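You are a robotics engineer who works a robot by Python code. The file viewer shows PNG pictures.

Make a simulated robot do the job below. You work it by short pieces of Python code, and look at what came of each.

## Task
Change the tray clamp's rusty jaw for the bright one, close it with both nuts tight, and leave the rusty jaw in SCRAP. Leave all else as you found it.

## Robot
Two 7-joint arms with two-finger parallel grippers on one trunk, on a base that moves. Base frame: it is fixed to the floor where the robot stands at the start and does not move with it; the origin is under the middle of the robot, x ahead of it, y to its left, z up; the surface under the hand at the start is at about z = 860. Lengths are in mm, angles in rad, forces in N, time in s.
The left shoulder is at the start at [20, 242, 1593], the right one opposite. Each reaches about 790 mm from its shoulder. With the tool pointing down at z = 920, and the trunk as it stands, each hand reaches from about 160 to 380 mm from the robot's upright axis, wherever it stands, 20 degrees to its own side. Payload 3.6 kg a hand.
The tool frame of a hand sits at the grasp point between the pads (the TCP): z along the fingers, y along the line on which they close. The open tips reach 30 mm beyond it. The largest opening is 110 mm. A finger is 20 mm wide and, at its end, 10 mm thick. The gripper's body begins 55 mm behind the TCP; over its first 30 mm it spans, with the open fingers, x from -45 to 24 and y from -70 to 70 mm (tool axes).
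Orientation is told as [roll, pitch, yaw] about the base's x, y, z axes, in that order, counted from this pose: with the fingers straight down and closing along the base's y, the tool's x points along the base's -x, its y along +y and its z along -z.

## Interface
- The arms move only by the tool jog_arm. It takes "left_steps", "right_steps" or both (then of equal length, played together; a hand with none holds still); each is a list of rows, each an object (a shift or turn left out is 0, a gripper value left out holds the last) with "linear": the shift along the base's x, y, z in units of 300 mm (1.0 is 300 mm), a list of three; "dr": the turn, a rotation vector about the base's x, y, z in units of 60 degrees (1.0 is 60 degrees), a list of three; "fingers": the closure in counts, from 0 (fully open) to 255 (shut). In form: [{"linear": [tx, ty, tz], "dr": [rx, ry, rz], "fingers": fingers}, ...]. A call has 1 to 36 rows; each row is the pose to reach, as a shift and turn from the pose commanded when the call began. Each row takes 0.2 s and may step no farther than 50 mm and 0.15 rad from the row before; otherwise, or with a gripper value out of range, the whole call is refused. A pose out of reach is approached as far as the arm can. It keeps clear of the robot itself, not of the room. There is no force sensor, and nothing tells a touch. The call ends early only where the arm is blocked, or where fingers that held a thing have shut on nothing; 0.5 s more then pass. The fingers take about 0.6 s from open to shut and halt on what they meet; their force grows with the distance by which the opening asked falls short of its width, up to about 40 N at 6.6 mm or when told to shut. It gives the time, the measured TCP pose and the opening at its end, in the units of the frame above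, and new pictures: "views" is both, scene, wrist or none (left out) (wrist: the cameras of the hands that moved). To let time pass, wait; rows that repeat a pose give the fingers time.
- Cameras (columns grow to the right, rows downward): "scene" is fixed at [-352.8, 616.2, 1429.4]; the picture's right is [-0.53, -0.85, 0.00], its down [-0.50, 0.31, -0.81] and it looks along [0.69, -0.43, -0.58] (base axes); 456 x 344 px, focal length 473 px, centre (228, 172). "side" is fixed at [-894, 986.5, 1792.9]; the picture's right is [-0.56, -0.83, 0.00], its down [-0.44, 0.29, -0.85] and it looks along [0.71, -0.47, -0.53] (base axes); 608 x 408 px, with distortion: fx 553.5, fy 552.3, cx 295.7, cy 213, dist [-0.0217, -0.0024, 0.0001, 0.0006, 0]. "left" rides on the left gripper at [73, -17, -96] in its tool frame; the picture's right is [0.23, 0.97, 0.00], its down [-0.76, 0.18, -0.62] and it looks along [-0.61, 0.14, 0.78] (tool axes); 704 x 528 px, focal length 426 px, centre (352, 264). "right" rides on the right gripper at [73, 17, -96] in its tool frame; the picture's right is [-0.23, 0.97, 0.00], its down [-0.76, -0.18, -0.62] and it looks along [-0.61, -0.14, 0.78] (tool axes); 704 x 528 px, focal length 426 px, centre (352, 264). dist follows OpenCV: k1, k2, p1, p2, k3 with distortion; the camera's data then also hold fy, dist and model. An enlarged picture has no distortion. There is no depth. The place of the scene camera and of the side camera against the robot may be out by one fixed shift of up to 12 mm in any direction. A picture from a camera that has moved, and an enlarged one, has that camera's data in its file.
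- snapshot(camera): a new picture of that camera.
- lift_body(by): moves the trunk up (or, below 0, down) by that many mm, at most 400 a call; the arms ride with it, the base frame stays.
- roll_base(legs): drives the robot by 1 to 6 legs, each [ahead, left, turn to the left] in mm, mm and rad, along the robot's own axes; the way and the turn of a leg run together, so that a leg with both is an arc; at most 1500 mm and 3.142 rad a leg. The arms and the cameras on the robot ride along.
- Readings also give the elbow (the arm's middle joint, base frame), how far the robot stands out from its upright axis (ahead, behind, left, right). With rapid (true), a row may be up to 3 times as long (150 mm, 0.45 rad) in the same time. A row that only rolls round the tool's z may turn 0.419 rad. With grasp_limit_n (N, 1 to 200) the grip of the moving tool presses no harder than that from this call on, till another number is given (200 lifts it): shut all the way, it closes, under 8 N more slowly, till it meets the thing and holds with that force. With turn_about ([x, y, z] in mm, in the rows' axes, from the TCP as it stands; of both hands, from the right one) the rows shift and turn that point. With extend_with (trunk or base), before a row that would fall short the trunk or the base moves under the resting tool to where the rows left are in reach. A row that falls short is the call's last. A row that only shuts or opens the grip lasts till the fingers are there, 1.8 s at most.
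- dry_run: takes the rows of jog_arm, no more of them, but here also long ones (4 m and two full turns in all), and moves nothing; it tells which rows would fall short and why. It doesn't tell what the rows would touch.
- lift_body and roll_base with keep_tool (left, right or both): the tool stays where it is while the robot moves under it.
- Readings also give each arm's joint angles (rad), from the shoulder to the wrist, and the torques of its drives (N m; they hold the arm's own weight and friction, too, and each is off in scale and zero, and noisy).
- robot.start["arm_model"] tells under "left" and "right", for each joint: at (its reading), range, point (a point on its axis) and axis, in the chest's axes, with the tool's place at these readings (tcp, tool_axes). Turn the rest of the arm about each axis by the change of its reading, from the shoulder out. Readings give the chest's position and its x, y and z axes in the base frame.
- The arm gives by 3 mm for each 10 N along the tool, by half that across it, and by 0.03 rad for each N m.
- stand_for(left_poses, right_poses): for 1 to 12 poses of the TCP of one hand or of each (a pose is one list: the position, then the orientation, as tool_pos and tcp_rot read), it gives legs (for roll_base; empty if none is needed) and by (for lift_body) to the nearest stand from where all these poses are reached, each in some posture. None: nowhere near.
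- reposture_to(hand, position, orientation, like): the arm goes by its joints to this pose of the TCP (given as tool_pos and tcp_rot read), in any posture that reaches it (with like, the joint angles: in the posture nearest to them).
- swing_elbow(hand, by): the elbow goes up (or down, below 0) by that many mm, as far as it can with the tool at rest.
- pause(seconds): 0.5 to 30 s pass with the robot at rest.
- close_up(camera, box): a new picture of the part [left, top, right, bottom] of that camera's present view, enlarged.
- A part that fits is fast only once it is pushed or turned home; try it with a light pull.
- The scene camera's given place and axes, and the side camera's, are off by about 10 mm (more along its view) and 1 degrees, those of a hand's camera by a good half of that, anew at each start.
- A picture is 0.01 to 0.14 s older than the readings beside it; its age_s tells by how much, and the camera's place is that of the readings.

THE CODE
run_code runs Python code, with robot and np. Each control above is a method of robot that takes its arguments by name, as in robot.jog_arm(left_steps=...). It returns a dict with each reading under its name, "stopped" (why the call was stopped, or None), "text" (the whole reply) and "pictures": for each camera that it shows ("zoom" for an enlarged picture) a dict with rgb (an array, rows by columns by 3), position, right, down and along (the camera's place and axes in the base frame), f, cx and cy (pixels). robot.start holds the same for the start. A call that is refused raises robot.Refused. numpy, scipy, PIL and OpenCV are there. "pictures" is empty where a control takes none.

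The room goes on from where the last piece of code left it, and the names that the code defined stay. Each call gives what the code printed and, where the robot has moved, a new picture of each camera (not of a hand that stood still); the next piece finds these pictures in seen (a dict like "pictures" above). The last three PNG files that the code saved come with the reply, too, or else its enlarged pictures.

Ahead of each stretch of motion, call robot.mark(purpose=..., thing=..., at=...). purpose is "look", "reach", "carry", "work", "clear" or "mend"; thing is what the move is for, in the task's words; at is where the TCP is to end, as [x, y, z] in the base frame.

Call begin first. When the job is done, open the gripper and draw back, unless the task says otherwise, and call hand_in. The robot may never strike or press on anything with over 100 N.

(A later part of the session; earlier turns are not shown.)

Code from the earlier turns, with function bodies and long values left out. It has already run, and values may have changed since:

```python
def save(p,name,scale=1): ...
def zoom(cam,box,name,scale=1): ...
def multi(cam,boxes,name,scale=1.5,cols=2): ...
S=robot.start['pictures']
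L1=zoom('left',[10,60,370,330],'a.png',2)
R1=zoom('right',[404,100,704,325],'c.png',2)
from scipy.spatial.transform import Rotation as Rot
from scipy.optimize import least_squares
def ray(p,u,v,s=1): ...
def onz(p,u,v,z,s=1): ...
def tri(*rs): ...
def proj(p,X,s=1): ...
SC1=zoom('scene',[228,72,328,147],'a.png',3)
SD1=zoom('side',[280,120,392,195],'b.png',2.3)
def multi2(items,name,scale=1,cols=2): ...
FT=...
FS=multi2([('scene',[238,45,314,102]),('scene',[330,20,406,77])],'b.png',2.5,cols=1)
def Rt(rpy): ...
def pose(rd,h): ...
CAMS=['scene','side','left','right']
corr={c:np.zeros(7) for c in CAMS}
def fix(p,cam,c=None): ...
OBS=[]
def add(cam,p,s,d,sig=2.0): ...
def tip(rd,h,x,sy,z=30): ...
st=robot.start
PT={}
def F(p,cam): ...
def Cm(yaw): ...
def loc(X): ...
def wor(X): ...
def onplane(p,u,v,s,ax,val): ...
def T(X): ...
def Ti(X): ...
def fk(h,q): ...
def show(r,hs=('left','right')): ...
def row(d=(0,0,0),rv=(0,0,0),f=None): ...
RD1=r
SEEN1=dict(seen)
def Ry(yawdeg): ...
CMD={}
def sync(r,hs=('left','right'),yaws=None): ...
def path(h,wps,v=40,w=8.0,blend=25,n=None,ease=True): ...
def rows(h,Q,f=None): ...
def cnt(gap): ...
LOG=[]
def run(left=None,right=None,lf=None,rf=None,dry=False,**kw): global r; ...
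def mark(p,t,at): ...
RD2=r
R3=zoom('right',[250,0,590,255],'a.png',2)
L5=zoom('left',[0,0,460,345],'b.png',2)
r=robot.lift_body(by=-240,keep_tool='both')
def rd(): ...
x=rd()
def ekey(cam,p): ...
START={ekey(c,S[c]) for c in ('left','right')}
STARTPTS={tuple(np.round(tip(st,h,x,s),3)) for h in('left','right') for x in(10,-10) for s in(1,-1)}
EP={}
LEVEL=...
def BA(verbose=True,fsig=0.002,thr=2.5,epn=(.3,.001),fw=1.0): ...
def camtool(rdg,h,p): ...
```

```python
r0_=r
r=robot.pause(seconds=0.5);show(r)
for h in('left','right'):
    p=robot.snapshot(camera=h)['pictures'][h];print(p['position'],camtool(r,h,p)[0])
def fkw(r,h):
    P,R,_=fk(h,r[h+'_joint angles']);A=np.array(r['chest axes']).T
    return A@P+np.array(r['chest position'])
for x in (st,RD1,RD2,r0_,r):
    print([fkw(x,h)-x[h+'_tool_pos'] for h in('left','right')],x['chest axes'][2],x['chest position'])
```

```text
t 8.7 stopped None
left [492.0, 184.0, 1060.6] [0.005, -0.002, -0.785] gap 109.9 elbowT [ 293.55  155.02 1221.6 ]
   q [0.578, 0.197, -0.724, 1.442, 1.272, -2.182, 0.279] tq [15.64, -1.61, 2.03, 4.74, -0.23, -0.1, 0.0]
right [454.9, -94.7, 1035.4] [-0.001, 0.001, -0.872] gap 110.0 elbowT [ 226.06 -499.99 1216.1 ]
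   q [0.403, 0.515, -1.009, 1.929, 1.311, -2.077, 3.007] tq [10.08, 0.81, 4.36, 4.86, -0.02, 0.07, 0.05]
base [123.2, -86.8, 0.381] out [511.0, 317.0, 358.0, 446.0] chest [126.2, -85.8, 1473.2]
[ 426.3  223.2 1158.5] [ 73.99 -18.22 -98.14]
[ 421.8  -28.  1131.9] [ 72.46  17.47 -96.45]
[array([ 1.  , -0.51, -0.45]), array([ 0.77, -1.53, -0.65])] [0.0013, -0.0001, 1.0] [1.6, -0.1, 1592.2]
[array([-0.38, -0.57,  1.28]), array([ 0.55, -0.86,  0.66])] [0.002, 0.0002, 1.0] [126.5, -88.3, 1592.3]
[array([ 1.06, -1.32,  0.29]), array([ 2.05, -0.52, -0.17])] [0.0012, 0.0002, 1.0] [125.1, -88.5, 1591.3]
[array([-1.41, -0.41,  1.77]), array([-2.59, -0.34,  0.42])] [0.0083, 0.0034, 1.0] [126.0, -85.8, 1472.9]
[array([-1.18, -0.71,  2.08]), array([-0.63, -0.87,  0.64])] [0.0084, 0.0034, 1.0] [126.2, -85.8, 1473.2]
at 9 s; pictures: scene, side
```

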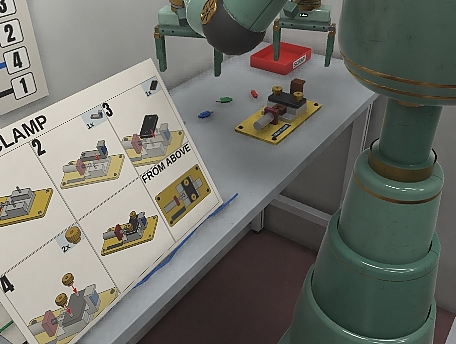

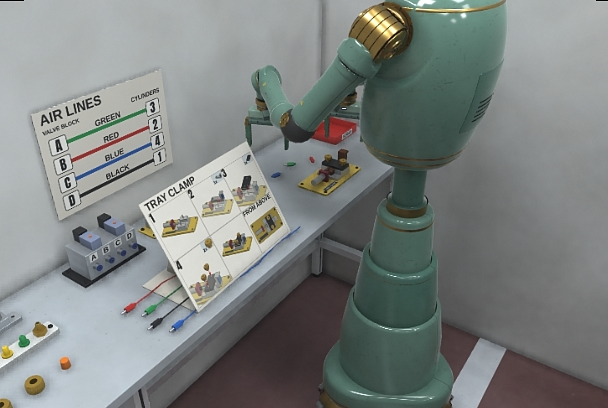

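```python
BA(epn=(1.0,.0015))
nN,nF=PT['nN'].copy(),PT['nF'].copy()
O=(nN+nF)/2;O[2]=0
d=(PT['S1']+PT['S2'])/2-(PT['S3']+PT['S4'])/2;yaw=np.arctan2(d[1],d[0])-np.pi/2;print('yaw',np.degrees(yaw))
r3=F(R3,'right');sc1=F(SC1,'scene')
zt=nN[2];zg=PT['G1'][2];zk=PT['K1'][2]
print('nut',[loc(onz(r3,u,v,zt-1,2)) for u,v in [(329,490),(552,490),(412,498),(468,498)]])
for n,uv in dict(cov_top=(760,401),cov_bot=(758,447)).items():
    for y in (17,18,19,20): print(n,y,onplane(sc1,*uv,3,1,y))
print('cover',[loc(onz(r3,u,v,904,2)) for u,v in [(700,253),(640,636),(331,300),(322,580),(1061,350)]])
print('slot',[loc(onz(r3,u,v,zk,2)) for u,v in [(665,71),(657,144),(776,153),(787,82),(695,70),(759,76),(597,66),(853,86)]])
print('head',[loc(onz(r3,u,v,zk-8,2)) for u,v in [(662,125),(761,130)]],[loc(onz(r3,u,v,zk-2,2)) for u,v in [(716,79),(712,141)]])
print('guide',[loc(onz(r3,u,v,zg,2)) for u,v in [(573,186),(834,209)]])
SC4=zoom('scene',[250,75,326,132],'a.png',3)
```

```text
scene [ -1.11  -1.78 -10.33] [ 0.78 -0.03  0.33] -0.0001 sd [2.23 2.   3.6 ] [0.13 0.13 0.09]
side [ 3.74  3.72 -7.63] [-0.41 -0.5  -0.44] -0.0002 sd [4.32 4.09 6.52] [0.14 0.14 0.13]
left [-1.34  5.09 -8.85] [-0.46 -0.33  0.02] 0.0 sd [0.53 0.55 0.58] [0.17 0.16 0.12]
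right [-1.42 -3.62  3.93] [ 0.12 -0.08  0.34] -0.0 sd [0.52 0.44 0.51] [0.15 0.17 0.11]
left [ 270.8   36.1 1173. ] [-0.59 -0.06 -0.3 ] [ 0.3  -0.02  0.01]
left [ 362.    47.9 1172.2] [-1.35  0.14 -0.62] [-0.1  -0.6  -0.89]
left [ 426.   223.3 1157.5] [-0.13  0.26  0.56] [-0.29 -0.09  0.63]
right [ 282.1 -191.5 1154.2] [-0.29  0.28 -0.15] [ 0.13  0.24 -0.55]
right [ 422.3  -29.6 1131. ] [-0.58  0.02 -0.55] [ 0.08 -0.46 -0.11]
right [ 458.8 -160.9 1152.5] [ 0.99  0.2  -0.54] [-0.28  0.17  0.39]
B1 [423.41 -49.   878.96] [0.59 0.5  0.75] loc [-40.67  51.73 878.96]
B2 [ 455.84 -128.21  878.93] [0.7  0.55 0.75] loc [-40.27 -33.86 878.93]
B3 [500.38 -17.36 878.94] [0.73 0.54 0.76] loc [ 42.55  52.23 878.94]
B4 [532.82 -97.18 878.94] [0.82 0.59 0.76] loc [ 42.73 -33.93 878.94]
G1 [510.25 -41.43 895.61] [0.72 0.52 0.73] loc [ 42.68  26.22 895.61]
G2 [531.07 -92.65 895.6 ] [0.79 0.57 0.74] loc [ 42.8  -29.07 895.6 ]
G3 [433.07 -72.82 895.61] [0.59 0.48 0.72] loc [-40.63  26.03 895.61]
J1 [ 510.86 -114.24  931.01] [0.7  0.51 0.66] loc [ 15.98 -41.52 931.01]
J2 [ 520.5  -137.77  931.  ] [0.73 0.53 0.67] loc [ 16.1  -66.94 931.  ]
J3 [ 493.55 -148.64  931.04] [0.68 0.53 0.66] loc [-12.96 -66.93 931.04]
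J4 [ 483.79 -125.    931.05] [0.65 0.5  0.66] loc [-13.16 -41.35 931.05]
K1 [477.39 -32.03 894.58] [0.67 0.51 0.77] loc [ 15.74  47.24 894.58]
LA [429.79 -41.38 867.82] [0.61 0.51 0.74] loc [-31.9   56.4  867.82]
LB [416.34 -46.88 867.84] [0.59 0.51 0.74] loc [-46.43  56.34 867.84]
LC [402.97  24.68 867.86] [0.59 0.51 0.74] loc [-32.02 127.71 867.86]
LD [389.29  19.35 867.85] [0.6  0.56 0.75] loc [-46.7  127.89 867.85]
N1 [493.26 204.09 859.42] [1.41 1.29 2.34] loc [118.91 260.23 859.42]
N2 [413.45 268.09 859.41] [1.07 1.67 2.33] loc [ 68.88 349.46 859.41]
N3 [413.5  267.9  875.01] [1.04 1.6  2.17] loc [ 68.85 349.26 875.01]
N4 [431.94 290.82 875.01] [1.15 1.75 2.17] loc [ 94.54 363.61 875.01]
N5 [482.63 212.29 911.12] [0.82 0.76 1.18] loc [112.13 271.81 911.12]
N6 [500.62 234.92 911.11] [0.9  0.85 1.18] loc [137.28 286.05 911.11]
N7 [520.37 219.18 911.1 ] [0.94 0.82 1.18] loc [149.7  264.06 911.1 ]
N8 [502.07 196.78 911.11] [0.86 0.74 1.18] loc [124.33 250.15 911.11]
RP [593.08 -66.13 865.6 ] [1.01 0.63 1.04] loc [110.23 -27.71 865.6 ]
S1 [386.14  27.9  871.45] [0.56 0.5  0.74] loc [-46.42 136.99 871.45]
S2 [473.02  63.51 871.44] [0.68 0.55 0.75] loc [ 47.48 137.47 871.44]
S3 [ 467.07 -169.79  871.44] [0.71 0.6  0.75] loc [-45.44 -76.62 871.44]
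S4 [ 553.68 -134.09  871.44] [0.86 0.63 0.75] loc [ 48.24 -75.97 871.44]
nF [509.87 -71.28 924.32] [0.69 0.5  0.67] loc [ 31.15  -1.32 924.32]
nN [454.61 -94.06 924.33] [0.62 0.51 0.67] loc [-28.62  -1.74 924.33]
rms 0.5821674483023949
  out left B1 (744, 322) [-1.81  6.04]
  out left G1 (750, 741) [ 5.02 -0.81]
yaw 22.233348064783993
nut [array([-41.94,  -0.59, 923.33]), array([-16.35,   1.38, 923.33]), array([-32.35,  -0.78, 923.33]), array([-25.9 ,  -0.29, 923.33])]
cov_top 17 [  0.67  17.   902.4 ]
cov_top 18 [  0.13  18.   902.96]
cov_top 19 [ -0.41  19.   903.52]
cov_top 20 [ -0.95  20.   904.08]
cov_bot 17 [  0.42  17.   893.11]
cov_bot 18 [ -0.12  18.   893.68]
cov_bot 19 [ -0.65  19.   894.25]
cov_bot 20 [ -1.19  20.   894.82]
cover [array([ -0.61,  23.46, 904.  ]), array([ -0.34, -23.86, 904.  ]), array([-43.18,  15.03, 904.  ]), array([-42.81, -19.37, 904.  ]), array([ 44.53,  16.1 , 904.  ])]
slot [array([ -6.43,  40.2 , 894.58]), array([ -6.15,  32.72, 894.58]), array([  7.94,  32.86, 894.58]), array([  7.72,  40.18, 894.58]), array([ -3.02,  40.56, 894.58]), array([  4.4 ,  40.53, 894.58]), array([-14.26,  40.1 , 894.58]), array([ 15.38,  40.37, 894.58])]
head [array([ -4.81,  33.43, 886.58]), array([  7.18,  33.82, 886.58])] [array([ -0.15,  39.58, 892.58]), array([  0.54,  33.19, 892.58])]
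guide [array([-15.48,  27.73, 895.61]), array([ 15.82,  27.65, 895.61])]
at 9 s; pictures: a.png
```

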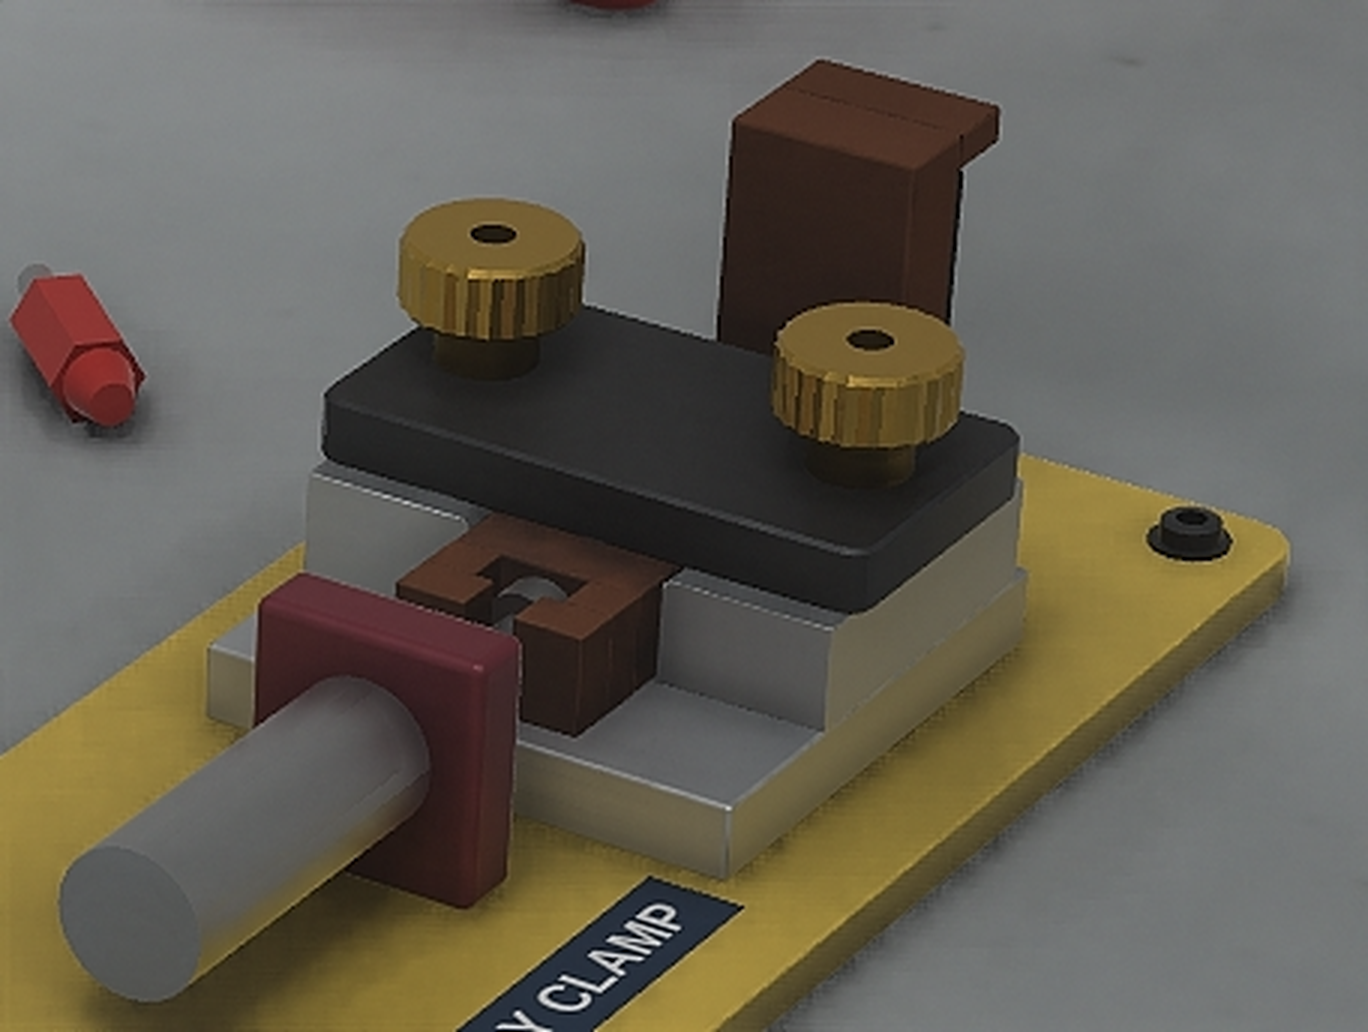

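```python
CMD['right'][:3]=[455.2,-95.6,1035.4]
G=[nN[0],nN[1],941.5,-48]
Q=path('right',[G],v=30)
if run(right=Q,dry=True):
    mark('reach','near nut',G);run(right=Q,rf=cnt(40));show(r,['right'])
R4=zoom('right',[230,100,570,355],'a.png',2)
SCa=zoom('scene',[250,65,326,122],'b.png',3)
```

```text
dry: every row is in reach
!! ["right joints allow a turn about the tool's z of: [0.873, -6.109]"]
t 10.2 stopped None
right [452.6, -94.0, 940.4] [-0.003, 0.004, -0.834] gap 40.3 elbowT [ 210.8  -478.54 1197.  ]
   q [0.332, 0.436, -1.051, 1.618, 1.026, -1.707, 2.691] tq [8.52, 0.63, 3.63, 5.09, -0.09, 0.14, 0.02]
base [123.2, -86.8, 0.381] out [511.0, 317.0, 358.0, 426.0] chest [126.3, -85.9, 1473.1]
at 10 s; pictures: scene, right, side, a.png, b.png
```

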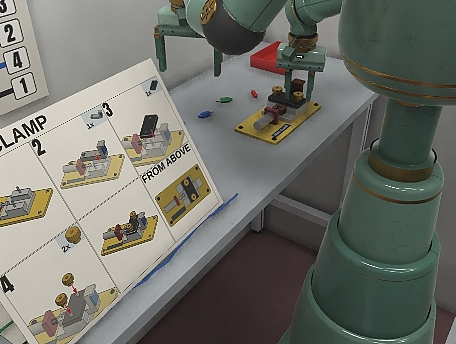

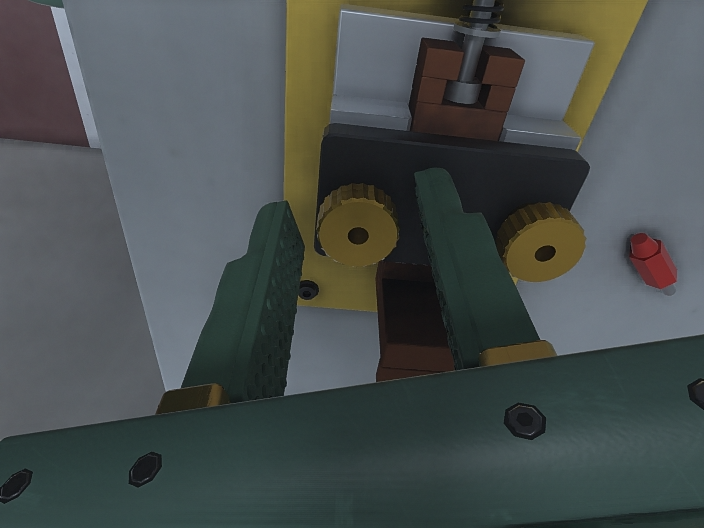

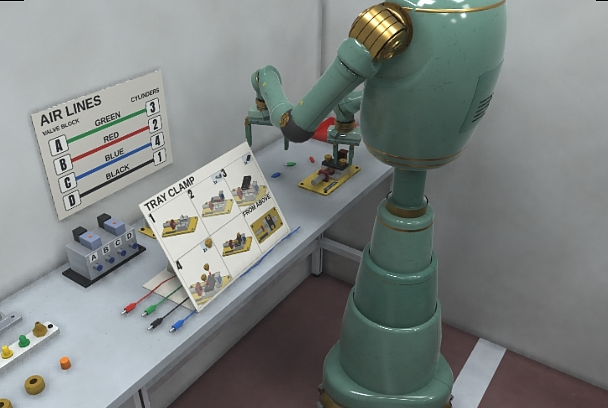

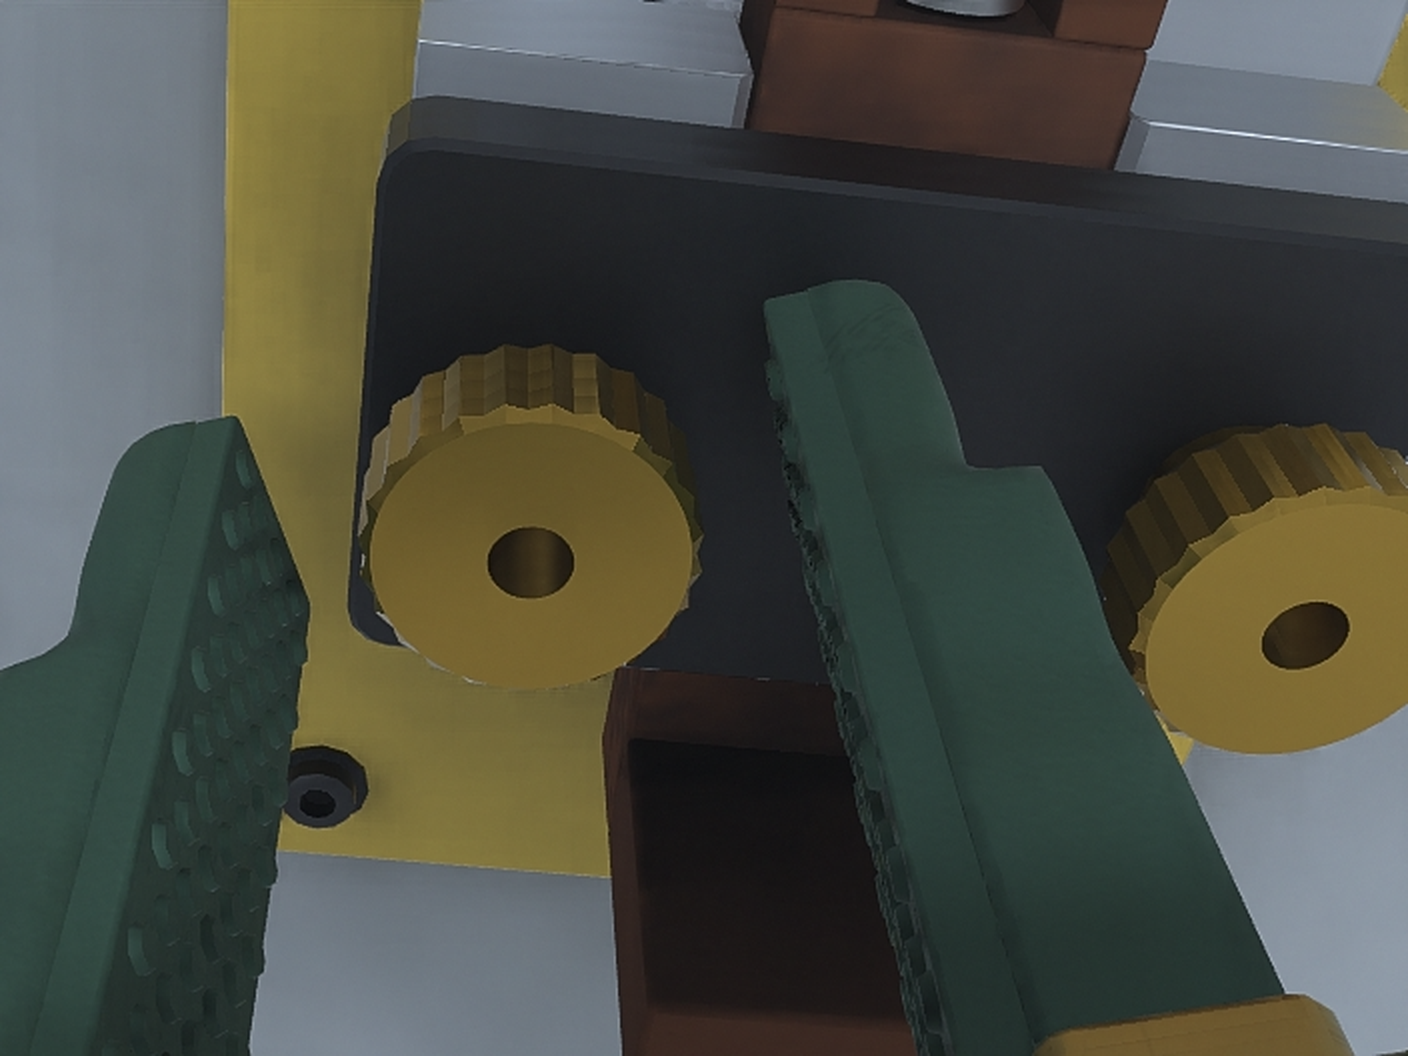

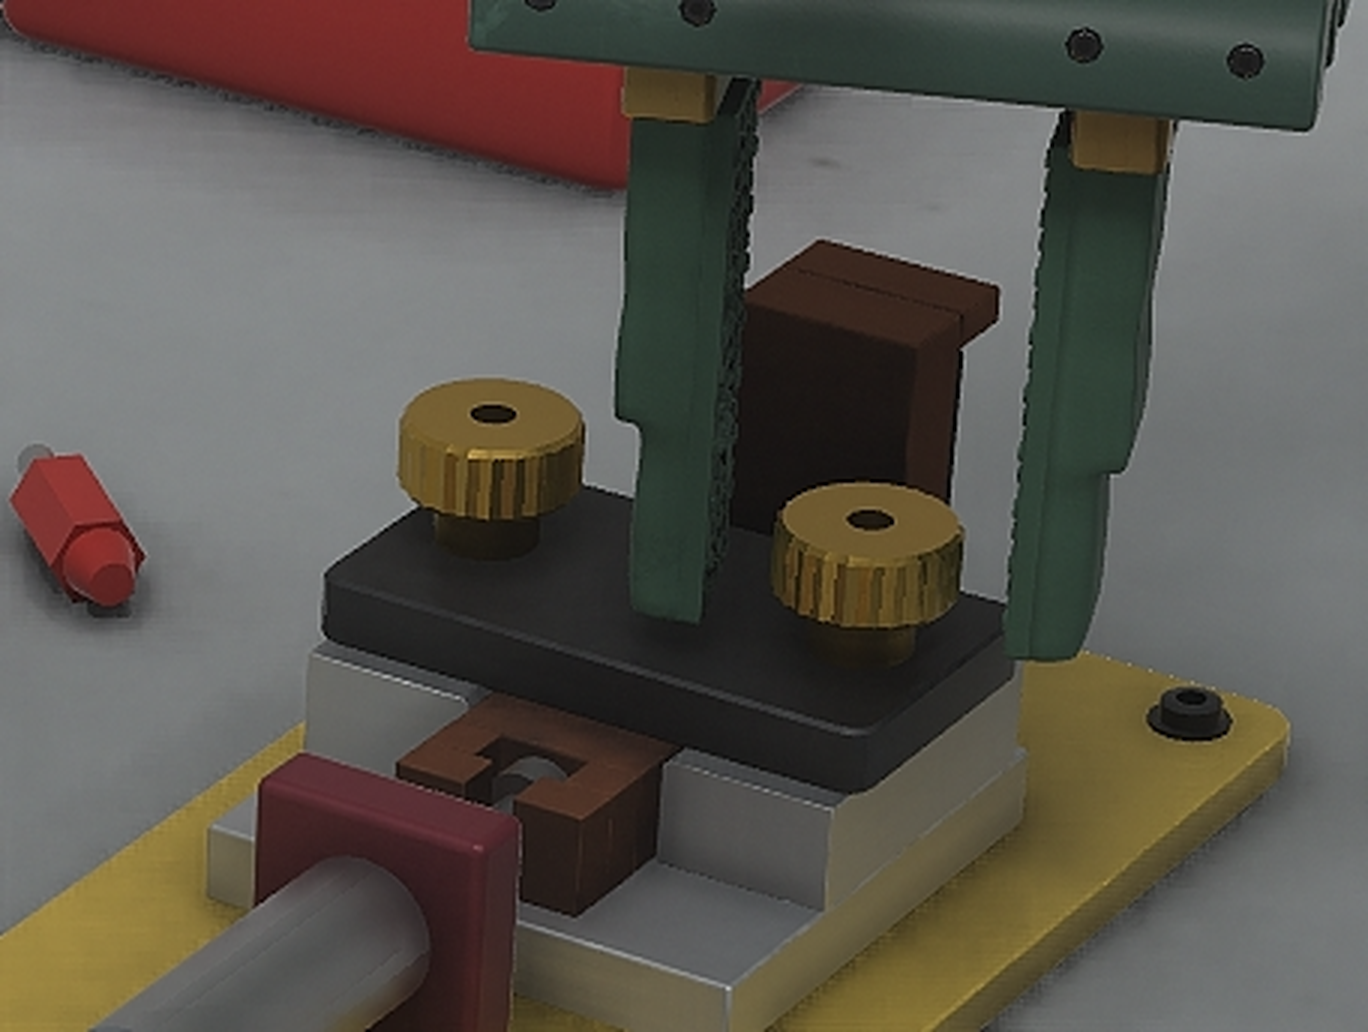

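```python
def nominal(h):
    s=-1 if h=='left' else 1
    c=np.array([73,17.*s,-96]);hz=-c[:2]/np.linalg.norm(c[:2]);sn=0.6242;cs=np.sqrt(1-sn*sn)
    al=np.r_[hz*sn,cs];dn=np.r_[hz*cs,-sn];return c,np.stack([np.cross(dn,al),dn,al],1)
def intool(p,h):
    c,M=nominal(h);q={k:v for k,v in p.items() if k!='rgb'};q['position']=c;q['right'],q['down'],q['along']=M.T;return q
def toolpose(p,h):
    c,M=nominal(h);W=np.stack([p['right'],p['down'],p['along']],1);R=Rot.from_matrix(W@M.T).as_matrix();return np.array(p['position'])-R@c,R
def tc(p,h): return fix(intool(p,h),h)
OBS[:]=[o for o in OBS if isinstance(o[3],str) and not(o[0]=='left' and o[3]=='B1' and o[4]==744)]
FOBS=[] # (cam,pic,scale,hand,handpic,toolpoints,uv,sig)
def addf(cam,p,s,h,hp,gap,d,sig):
    FOBS.append((cam,{k:v for k,v in p.items() if k!='rgb'},s,h,{k:v for k,v in hp.items() if k!='rgb'},np.array([[x,sy*gap/2,30] for (x,sy) in d]),np.array(list(d.values())),sig))
addf('left',FT[0],1,'left',L1,109.9,{(10,-1):(469,135),(-10,-1):(469,427)},6)
addf('left',FT[1],1,'left',L1,109.9,{(10,1):(995,108),(-10,1):(865,353)},6)
addf('right',FT[2],1,'right',R1,110,{(10,-1):(353,623),(-10,-1):(494,881)},6)
addf('right',FT[3],1,'right',R1,110,{(10,1):(934,660),(-10,1):(926,978)},6)
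addf('scene',FS[0],2.5,'left',L1,109.9,{(10,1):(357,580),(10,-1):(1018,395),(-10,-1):(927,351)},3)
addf('scene',FS[1],2.5,'right',R1,110,{(10,1):(355,1514),(10,-1):(873,1366),(-10,-1):(780,1329)},3)
addf('side',SD1,2.3,'left',L1,109.9,{(10,1):(443,444),(10,-1):(808,336),(-10,-1):(762,309)},3)
addf('side',SD1,2.3,'right',R1,110,{(10,1):(1233,256)},3)
addf('right',R4,2,'right',R4,40.3,{(10,-1):(238,414),(-10,-1):(311,604),(10,1):(764,300)},4)
addf('scene',SCa,3,'right',R4,40.3,{(10,1):(699,624),(10,-1):(1010,659)},3)
R4f=dict(seen['right'])
add('right',R4,2,dict(nN=(531,563),nF=(1305.5,635.5),S3=(318,803),G3=(418,40),G5=(752,75),G6=(1131,119)))
add('right',R3,2,dict(G5=(574,186),G6=(833,208)))
add('right',R4f,1,dict(B1=(340.5,10.5),B3=(594.5,42),K1=(525,59.5),G1=(581,138.5),RP=(642,238)),0.8)
LEVEL[4]+=['G5','G6']
def BA(verbose=True,fsig=0.001,thr=2.5,epn=(.8,.001)):
    names=sorted({o[3] for o in OBS});names=[n for n in names if sum(1 for o in OBS if o[3]==n)>1]
    obs=[o for o in OBS if o[3] in names]
    for n in names:
        if n not in PT: PT[n]=tri(*[ray(fix(o[1],o[0]),o[4],o[5],o[2]) for o in obs if o[3]==n])[0]
    ep={ekey(o[0],o[1]):toolpose(o[1],o[0]) for o in obs if o[0] in('left','right')}
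    for f in FOBS: ep.setdefault(ekey(f[3],f[4]),toolpose(f[4],f[3]))
    eps=list(ep);ne=len(eps);n0=28+6*ne
    pri=np.array([12,12,18,.017,.017,.017,fsig]*2+[5,5,7,.01,.01,.01,fsig]*2+([epn[0]]*3+[epn[1]]*3)*ne)
    x0=np.concatenate([corr[c] for c in CAMS]+[np.zeros(6*ne)]+[PT[n] for n in names])
    idx={n:i for i,n in enumerate(names)};groups={}
    for o in obs: groups.setdefault(id(o[1]),[]).append(o)
    G=[(g[0][0],g[0][1] if g[0][0] in('scene','side') else intool(g[0][1],g[0][0]),g[0][2],[idx[o[3]] for o in g],np.array([o[4:6] for o in g]),np.array([[o[6]] for o in g]),ekey(g[0][0],g[0][1])) for g in groups.values()]
    FG=[(f[0],f[1] if f[0] in('scene','side') else intool(f[1],f[0]),f[2],ekey(f[3],f[4]),f[5],f[6],f[7]) for f in FOBS]
    lab=[(o[0],o[3],o[4:6],o[6]) for g in groups.values() for o in g]+[(f[0],'tip',uv,f[7]) for f in FOBS for uv in f[6]]
    LV=[[idx[n] for n in l if n in idx] for l in LEVEL]
    def poses(x): return {k:(ep[k][0]+e[:3],Rot.from_rotvec(e[3:]).as_matrix()@ep[k][1]) for k,e in zip(eps,x[28:n0].reshape(-1,6))}
    def res(x):
        cs={c:x[7*i:7*i+7] for i,c in enumerate(CAMS)};P=x[n0:].reshape(-1,3);TP=poses(x);out=[]
        for cam,p,s,I,uv,sg,k in G:
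            X=P[I]
            if cam in('left','right'): X=(X-TP[k][0])@TP[k][1]
            out.append(((proj(fix(p,cam,cs[cam]),X,s)-uv)/sg).ravel())
        for cam,p,s,k,X,uv,sg in FG:
            if cam in('scene','side'): X=X@TP[k][1].T+TP[k][0]
            out.append(((proj(fix(p,cam,cs[cam]),X,s)-uv)/sg).ravel())
        return np.concatenate(out+[x[:n0]/pri]+[(P[l,2]-P[l,2].mean())/0.12 for l in LV if len(l)>1])
    rr=least_squares(res,x0,x_scale=np.concatenate([pri,np.ones(3*len(names))]),loss='soft_l1',f_scale=2,max_nfev=25)
    sd=np.sqrt(np.diag(np.linalg.inv(rr.jac.T@rr.jac)))
    for i,c in enumerate(CAMS): corr[c]=rr.x[7*i:7*i+7]; print(c,corr[c][:3],np.degrees(corr[c][3:6]),'sd',sd[7*i:7*i+3],np.degrees(sd[7*i+3:7*i+6]))
    EP.update(poses(rr.x))
    if verbose is True:
        for k,e in zip(eps,rr.x[28:n0].reshape(-1,6)): print(k[0],EP[k][0],e[:3],e[3:]*1000)
    for n in names:
        PT[n]=rr.x[n0:].reshape(-1,3)[idx[n]]
        if verbose is True or (verbose and n in verbose): print(n,PT[n],'loc',loc(PT[n]))
    f=res(rr.x)[:2*len(lab)].reshape(-1,2);print('rms',np.sqrt((f**2).mean()))
    for o,e in zip(lab,f):
        if np.linalg.norm(e)>thr: print('  out',o[:3],e*o[3])
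BA()
P_,R_=EP[ekey('right',R4)];print('tcp',P_,'nut in tool',(PT['nN']-P_)@R_,'cmd',CMD['right'])
```

```text
scene [ 2.1  -0.95 -6.56] [ 0.86 -0.16  0.26] sd [2.35 1.97 3.08] [0.11 0.12 0.09]
side [ 8.31  5.68 -2.03] [-0.33 -0.63 -0.5 ] sd [4.49 4.05 5.73] [0.13 0.14 0.13]
left [-0.6   4.85 -8.57] [-0.5  -0.38 -0.16] sd [0.46 0.47 0.52] [0.13 0.13 0.11]
right [-1.21 -2.76  4.13] [ 0.07 -0.11  0.25] sd [0.4  0.32 0.38] [0.11 0.13 0.11]
left [ 343.79   52.14 1077.08] [-0.01 -1.06  0.07] [-0.13  0.08 -0.38]
right [ 355.4  -208.13 1057.49] [ 0.32  0.4  -0.7 ] [-0.03  0.02  0.34]
left [ 423.89   88.98 1076.6 ] [ 0.7  -1.9   0.54] [-0.48 -0.32  0.37]
right [ 531.76 -148.24 1056.44] [-0.83  1.2   0.16] [0.15 0.03 0.01]
right [ 455.43  -95.7  1034.7 ] [-0.63  0.73 -0.25] [0.09 0.12 0.03]
left [ 490.26  183.39 1061.5 ] [ 0.14 -0.59 -0.21] [ 0.13 -0.11 -0.17]
right [454.5  -93.87 941.48] [0.29 0.74 0.38] [-0.06  0.05 -0.34]
B1 [424.11 -49.31 879.45] loc [-41.19  52.87 879.45]
B2 [ 456.4  -128.05  879.41] loc [-41.09 -32.22 879.41]
B3 [500.54 -17.54 879.4 ] loc [ 41.58  53.36 879.4 ]
B4 [533.09 -97.06 879.41] loc [ 41.62 -32.56 879.41]
G1 [510.43 -41.47 896.  ] loc [ 41.68  27.47 896.  ]
G2 [531.34 -92.51 895.99] loc [ 41.72 -27.69 895.99]
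G3 [433.53 -72.87 896.  ] loc [-41.38  27.5  896.  ]
G5 [457.41 -62.81 896.  ] loc [-15.47  27.77 896.  ]
G6 [485.7  -51.27 895.99] loc [ 15.08  27.75 895.99]
J1 [ 511.15 -114.02  931.38] loc [ 14.9  -39.96 931.38]
J2 [ 520.81 -137.47  931.37] loc [ 14.97 -65.32 931.37]
J3 [ 493.93 -148.34  931.42] loc [-14.03 -65.22 931.42]
J4 [ 484.15 -124.78  931.42] loc [-14.17 -39.7  931.42]
K1 [477.65 -32.1  894.95] loc [ 14.88  48.54 894.95]
LA [430.25 -41.61 868.26] loc [-32.59  57.68 868.26]
LB [416.84 -47.11 868.27] loc [-47.08  57.67 868.27]
LC [403.17  24.38 868.29] loc [-32.69 129.01 868.29]
LD [389.51  19.09 868.28] loc [-47.33 129.28 868.28]
N1 [493.2  203.83 859.12] loc [118.55 261.06 859.12]
N2 [413.24 267.45 859.11] loc [ 68.61 350.2  859.11]
N3 [413.26 267.3  874.68] loc [ 68.57 350.05 874.68]
N4 [431.63 290.21 874.68] loc [ 94.24 364.3  874.68]
N5 [482.52 212.17 910.66] loc [111.81 272.81 910.66]
N6 [500.44 234.83 910.65] loc [136.98 287.   910.65]
N7 [520.25 219.16 910.64] loc [149.39 265.   910.64]
N8 [502.   196.72 910.65] loc [124.01 251.14 910.65]
RP [593.33 -65.89 866.1 ] loc [109.18 -26.5  866.1 ]
S1 [386.32  27.61 871.97] loc [-47.06 138.37 871.97]
S2 [472.96  63.26 871.96] loc [ 46.62 138.59 871.96]
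S3 [ 467.61 -169.55  871.98] loc [-46.42 -74.88 871.98]
S4 [ 553.91 -133.88  871.97] loc [ 46.96 -74.52 871.97]
nF [510.09 -71.23 924.71] loc [ 30.1    0.05 924.71]
nN [455.02 -93.98 924.7 ] loc [-29.48  -0.17 924.7 ]
rms 0.6416636031552161
  out ('right', 'tip', array([926, 978])) [-3.88 14.55]
  out ('scene', 'tip', array([699, 624])) [8.15 0.1 ]
  out ('scene', 'tip', array([1010,  659])) [-9.8  -1.41]
tcp [454.5  -93.87 941.48] nut in tool [-0.5   0.39 16.77] cmd [454.61 -94.06 941.5  -48.  ]
at 10 s; pictures: none, as the robot has not moved
```

```python
FOBS0=list(FOBS)
def setdelta(dl):
    FOBS[:]=[f[:5]+(f[5]+np.sign(f[5])*[0,dl,0],)+f[6:] for f in FOBS0]
for dl in (0.6,1.2,0.9):
    setdelta(dl);print('--',dl);BA(verbose=['nN','nF','G1'])
    P_,R_=EP[ekey('right',R4)];print('tcp',P_,'nut in tool',(PT['nN']-P_)@R_)
```

```text
-- 0.6
scene [  0.19   0.94 -10.68] [ 0.92 -0.09  0.29] sd [2.22 1.96 2.97] [0.11 0.11 0.09]
side [ 6.02  7.82 -8.75] [-0.28 -0.57 -0.48] sd [4.32 4.05 5.58] [0.13 0.13 0.13]
left [ -0.77   5.15 -10.15] [-0.48 -0.32 -0.09] sd [0.45 0.46 0.51] [0.13 0.13 0.1 ]
right [-1.18 -2.57  2.89] [ 0.09 -0.15  0.27] sd [0.38 0.32 0.36] [0.11 0.13 0.1 ]
G1 [510.43 -41.31 896.02] loc [ 41.74  27.62 896.02]
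nF [510.08 -71.21 924.87] loc [ 30.11   0.08 924.87]
nN [454.76 -94.03 924.85] loc [-29.74  -0.11 924.85]
rms 0.5350943483229618
tcp [454.4  -94.13 941.16] nut in tool [-0.23  0.42 16.3 ]
-- 1.2
scene [ -1.77   2.8  -15.33] [ 0.97 -0.03  0.31] sd [2.19 1.98 2.97] [0.11 0.11 0.09]
side [  3.72   9.85 -16.32] [-0.24 -0.52 -0.46] sd [4.27 4.07 5.63] [0.13 0.13 0.13]
left [ -0.95   5.45 -11.73] [-0.46 -0.26 -0.02] sd [0.45 0.46 0.5 ] [0.13 0.12 0.1 ]
right [-1.1  -2.37  1.61] [ 0.1  -0.21  0.29] sd [0.38 0.32 0.36] [0.11 0.13 0.1 ]
G1 [510.48 -41.21 895.97] loc [ 41.83  27.69 895.97]
nF [510.11 -71.24 924.97] loc [ 30.12   0.03 924.97]
nN [454.52 -94.14 924.95] loc [-30.    -0.13 924.95]
rms 0.49860828573451904
tcp [454.3  -94.44 940.77] nut in tool [ 0.02  0.44 15.82]
-- 0.9
scene [ -0.82   1.87 -12.92] [ 0.94 -0.06  0.3 ] sd [2.19 1.97 2.96] [0.11 0.11 0.09]
side [  4.83   8.86 -12.41] [-0.26 -0.54 -0.47] sd [4.28 4.05 5.58] [0.13 0.13 0.13]
left [ -0.86   5.3  -10.95] [-0.47 -0.29 -0.06] sd [0.45 0.46 0.5 ] [0.13 0.12 0.1 ]
right [-1.14 -2.47  2.25] [ 0.09 -0.18  0.28] sd [0.38 0.32 0.36] [0.11 0.13 0.1 ]
G1 [510.45 -41.25 896.01] loc [ 41.78  27.66 896.01]
nF [510.09 -71.22 924.93] loc [ 30.11   0.06 924.93]
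nN [454.64 -94.07 924.91] loc [-29.87  -0.11 924.91]
rms 0.5069147916674022
tcp [454.35 -94.28 940.97] nut in tool [-0.1   0.43 16.06]
at 10 s; pictures: none, as the robot has not moved
```

```python
setdelta(1.0);BA(verbose=False);DL=1.0
def arc(h,c,y1,z1=None,step=23):
    y0=CMD[h][3];z0=c[2];z1=z0 if z1 is None else z1
    n=int(np.ceil(abs(y1-y0)/step))+1;w=np.ones(n);w[0]=w[-1]=0.5;u=np.cumsum(w)/w.sum()
    return np.array([[c[0],c[1],z0+(z1-z0)*t,y0+(y1-y0)*t] for t in u])
cN=CMD['right'][:3]+[0.35,0.25,0]
Q=np.vstack([[*cN,-48],arc('right',cN,267)])
run(right=Q,dry=True)
mark('work','near nut',cN)
run(right=[[*cN,-48]],rf=255,grasp_limit_n=40);show(r,['right'])
def nutpic(name=None):
    p=robot.close_up(camera='right',box=[278,172,438,292])['pictures']['zoom']
    if name: save(p,name,1)
    return p
N0=nutpic()
ok=run(right=arc('right',cN,267));show(r,['right'])
N1=nutpic()
save({'rgb':np.hstack([N0['rgb'],N1['rgb']])},'a.png')
SCa=zoom('scene',[250,65,326,122],'b.png',3)
```

```text
scene [ -1.14   2.18 -13.7 ] [ 0.95 -0.05  0.31] sd [2.19 1.97 2.96] [0.11 0.11 0.09]
side [  4.45   9.19 -13.69] [-0.26 -0.53 -0.47] sd [4.27 4.06 5.59] [0.13 0.13 0.13]
left [ -0.89   5.35 -11.21] [-0.47 -0.28 -0.04] sd [0.45 0.46 0.5 ] [0.13 0.12 0.1 ]
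right [-1.12 -2.44  2.03] [ 0.1  -0.19  0.28] sd [0.38 0.32 0.36] [0.11 0.13 0.1 ]
rms 0.5018685924530912
dry: every row is in reach
!! ["right joints allow a turn about the tool's z of: [0.873, -6.109]"]
t 10.9 stopped None
right [453.0, -93.6, 940.8] [-0.003, 0.004, -0.834] gap 24.7 elbowT [ 210.8  -478.54 1197.  ]
   q [0.333, 0.436, -1.051, 1.618, 1.026, -1.707, 2.691] tq [9.48, 0.25, 4.33, 5.54, -0.26, 0.17, 0.04]
base [123.2, -86.8, 0.381] out [511.0, 317.0, 358.0, 426.0] chest [126.2, -86.1, 1473.1]
!! ["right joints allow a turn about the tool's z of: [6.283, -0.524]"]
t 14.2 stopped None
right [454.6, -94.2, 940.3] [-0.004, 0.001, -1.62] gap 24.7 elbowT [ 331.61 -492.49 1299.7 ]
   q [0.983, 0.476, -1.967, 1.625, 1.223, -1.183, -2.496] tq [11.74, 0.92, 3.57, 2.22, 0.27, -0.25, -0.02]
base [123.2, -86.7, 0.381] out [511.0, 317.0, 358.0, 434.0] chest [126.3, -85.3, 1472.7]
at 14 s; pictures: scene, right, side, a.png, b.png
```

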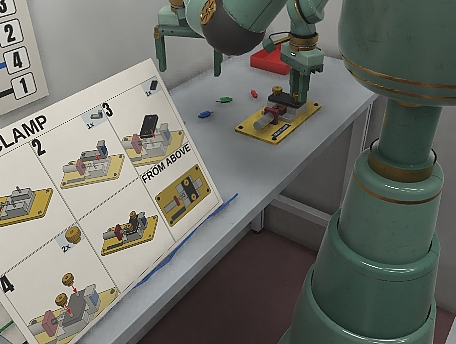

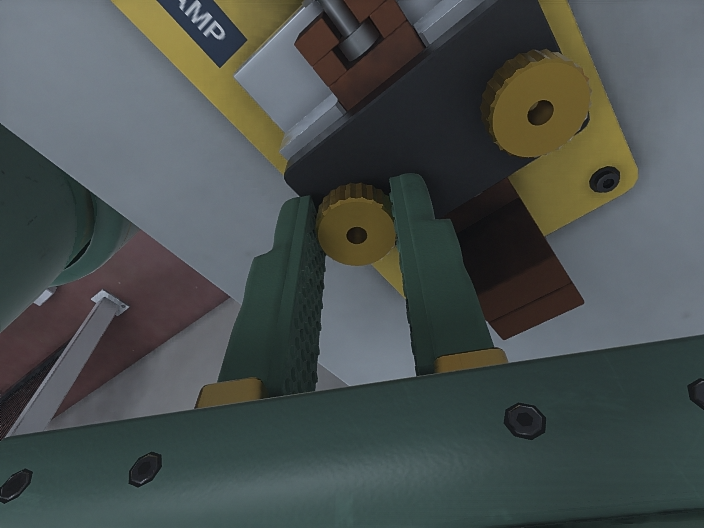

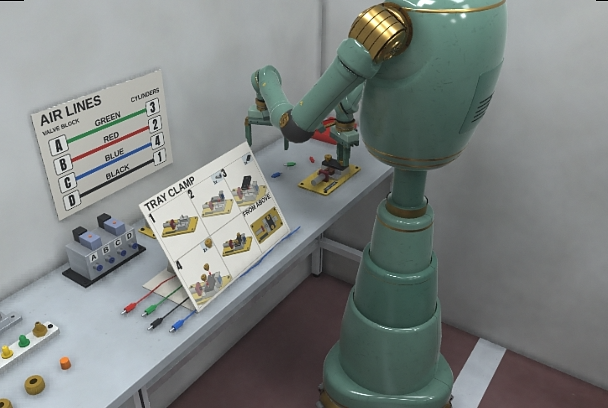

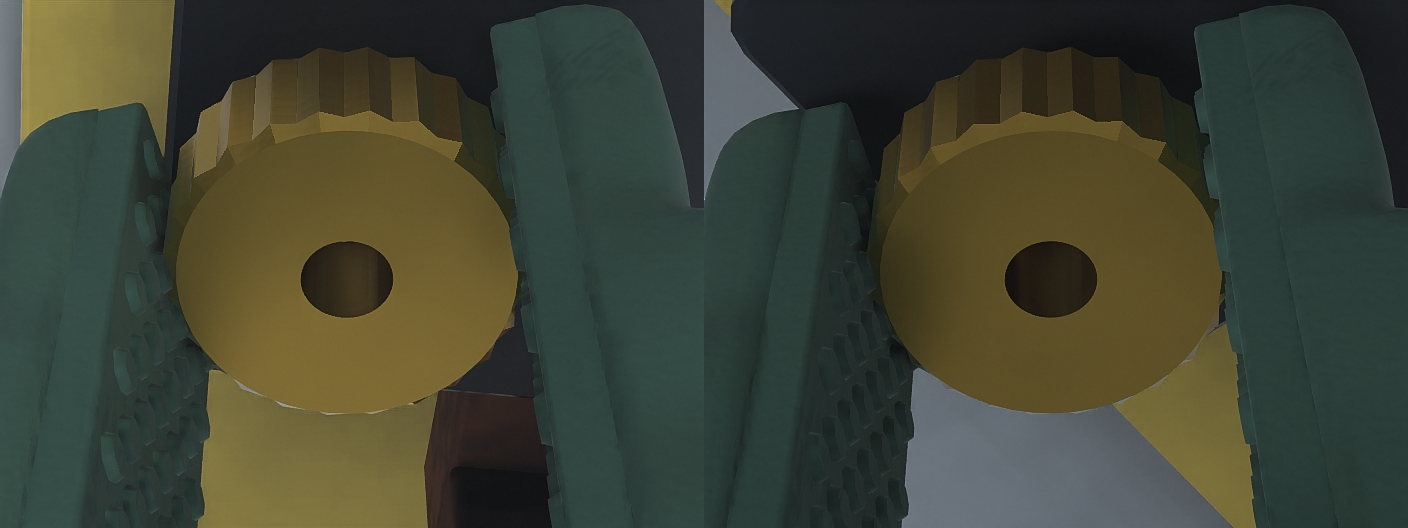

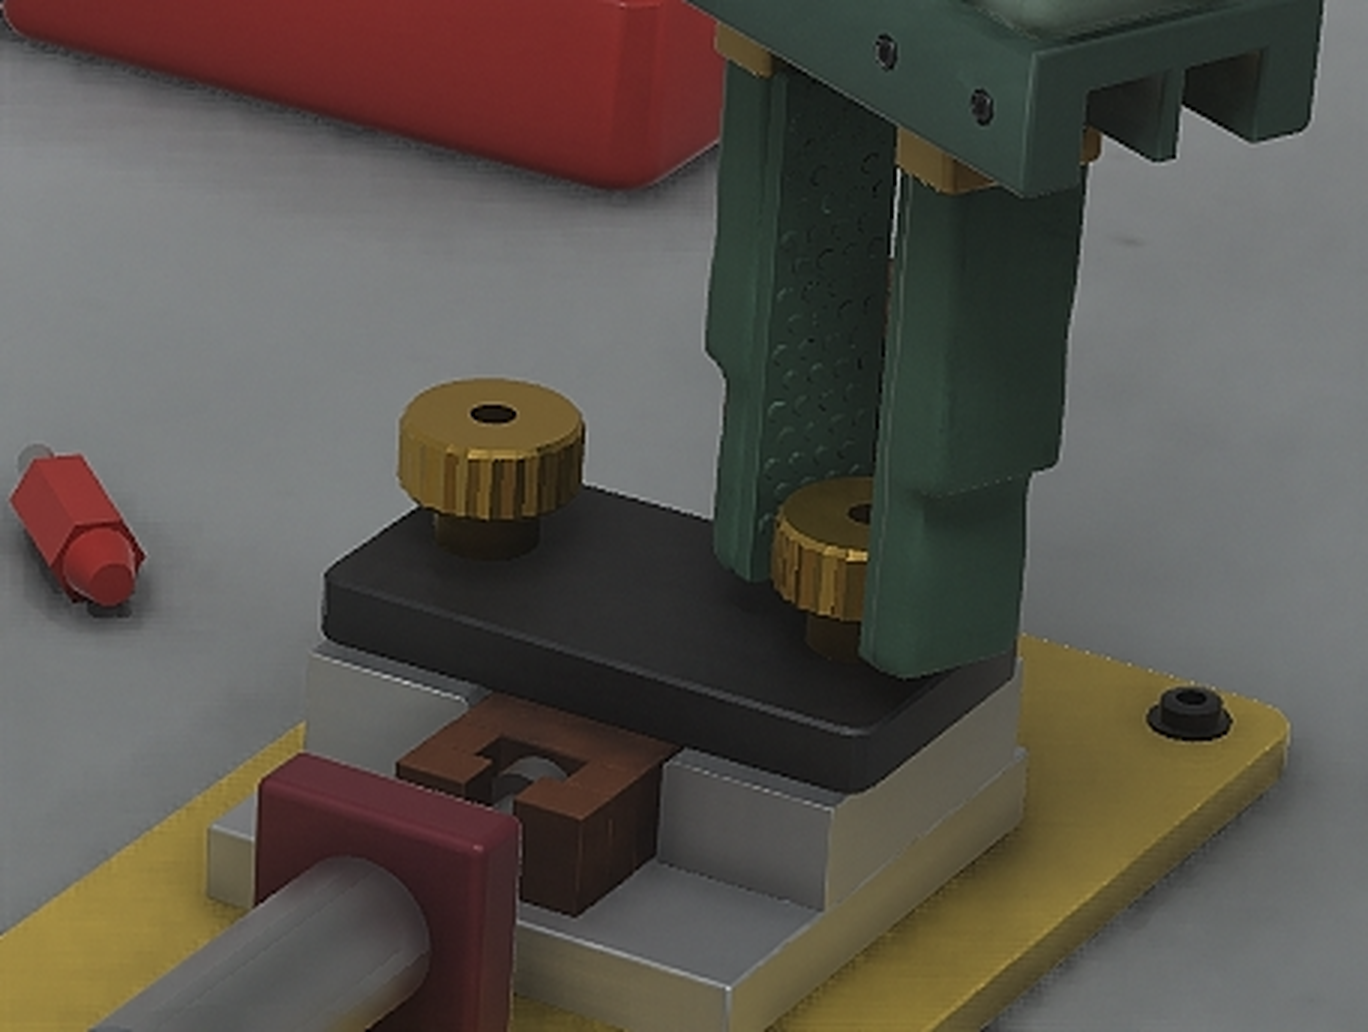

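```python
def run(left=None,right=None,lf=None,rf=None,dry=False,**kw):
    global r
    a={}
    if left is not None:a['left_steps']=rows('left',left,lf)
    if right is not None:a['right_steps']=rows('right',right,rf)
    if dry: t=robot.dry_run(**a)['text'];print('dry:',t);return 'every row is in reach' in t
    r=robot.jog_arm(**a,**kw)
    odd=[l for l in r['text'].split('\n') if 'joints allow' not in l and not any(l.startswith(k) for k in ('time','left_','right_','trunk','robot x','stands','chest'))]
    if odd: print('!!',odd)
    if left is not None:CMD['left']=np.array(left[-1],float)
    if right is not None:CMD['right']=np.array(right[-1],float)
    LOG.append({k:v for k,v in r.items() if k!='pictures'})
    return not(r['stopped'] or odd)
def scz(): return robot.close_up(camera='scene',box=[250,65,326,122])['pictures']['zoom']
def topedge(p,which,dv=0):
    c0,c1,v0,v1={'N':(268,282,125,185),'F':(143,157,90,150)}[which]
    im=p['rgb'].astype(float);g=((im[...,1]-im[...,2])/(im[...,1]+10))[v0+dv:v1+dv,c0:c1];rr=(im[...,0]>im[...,1])[v0+dv:v1+dv,c0:c1]
    out=[]
    for k in range(g.shape[1]):
        col=g[:,k];good=(col>0.42)&rr[:,k]
        i=next((i for i in range(1,len(col)-4) if good[i:i+4].all()),None)
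        if i: out.append(v0+i-np.clip((col[i]-0.42)/max(col[i]-col[i-1],1e-3),0,1))
    return np.mean(out) if out else np.nan
E0={w:topedge(SC4,w,-60) for w in 'NF'}
sca=F(SCa,'scene');KZ={w:(proj(sca,PT['n'+w])-proj(sca,PT['n'+w]+[0,0,1]))[1] for w in 'NF'}
def rise(w,p=None): return (E0[w]-topedge(p or scz(),w))/KZ[w]
print(E0,KZ,rise('N',SCa),rise('F',SCa))
Y0,Y1=-55,275
def cycle(c,z_grip,z_end,ya,yb,gap=34,**kw):
    h='right';cur=CMD[h].copy()
    back=arc(h,[c[0],c[1],cur[2]],ya,z_grip)
    CMD[h]=back[-1].copy();fw=arc(h,back[-1],yb,z_end);CMD[h]=cur
    Q=np.vstack([cur,back,back[-1],fw]);f=[cnt(gap)]*(1+len(back))+[255]*(1+len(fw))
    return run(right=Q,rf=f,**kw)
turnN=315
mark('work','near nut',cN+[0,0,3])
try:
    ok=cycle(cN,cN[2]+turnN/360,cN[2]+(turnN+330)/360+1.2,Y0,Y1);turnN+=330;show(r,['right'])
except robot.Refused as e: print('refused',e)
SCa=scz();print('rise',rise('N',SCa),'expected',turnN/360);save(SCa,'b.png',2);N1=nutpic('a.png')
```

```text
{'N': np.float64(164.32215783218962), 'F': np.float64(134.8699127850983)} {'N': np.float64(2.2145099203536347), 'F': np.float64(2.178349043587332)} nan -2.395413219657919
t 22.2 stopped None
right [455.2, -94.9, 941.7] [-0.004, -0.001, -1.481] gap 24.7 elbowT [ 337.1  -489.88 1304.7 ]
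   q [0.991, 0.473, -1.979, 1.625, 1.229, -1.182, -2.628] tq [12.27, -1.03, 5.81, 3.49, 0.22, 0.42, 0.01]
base [123.2, -86.8, 0.381] out [511.0, 317.0, 358.0, 434.0] chest [127.6, -87.4, 1473.6]
rise -3.458518630678679 expected 1.7916666666666667
at 22 s; pictures: scene, right, side, b.png, a.png
```

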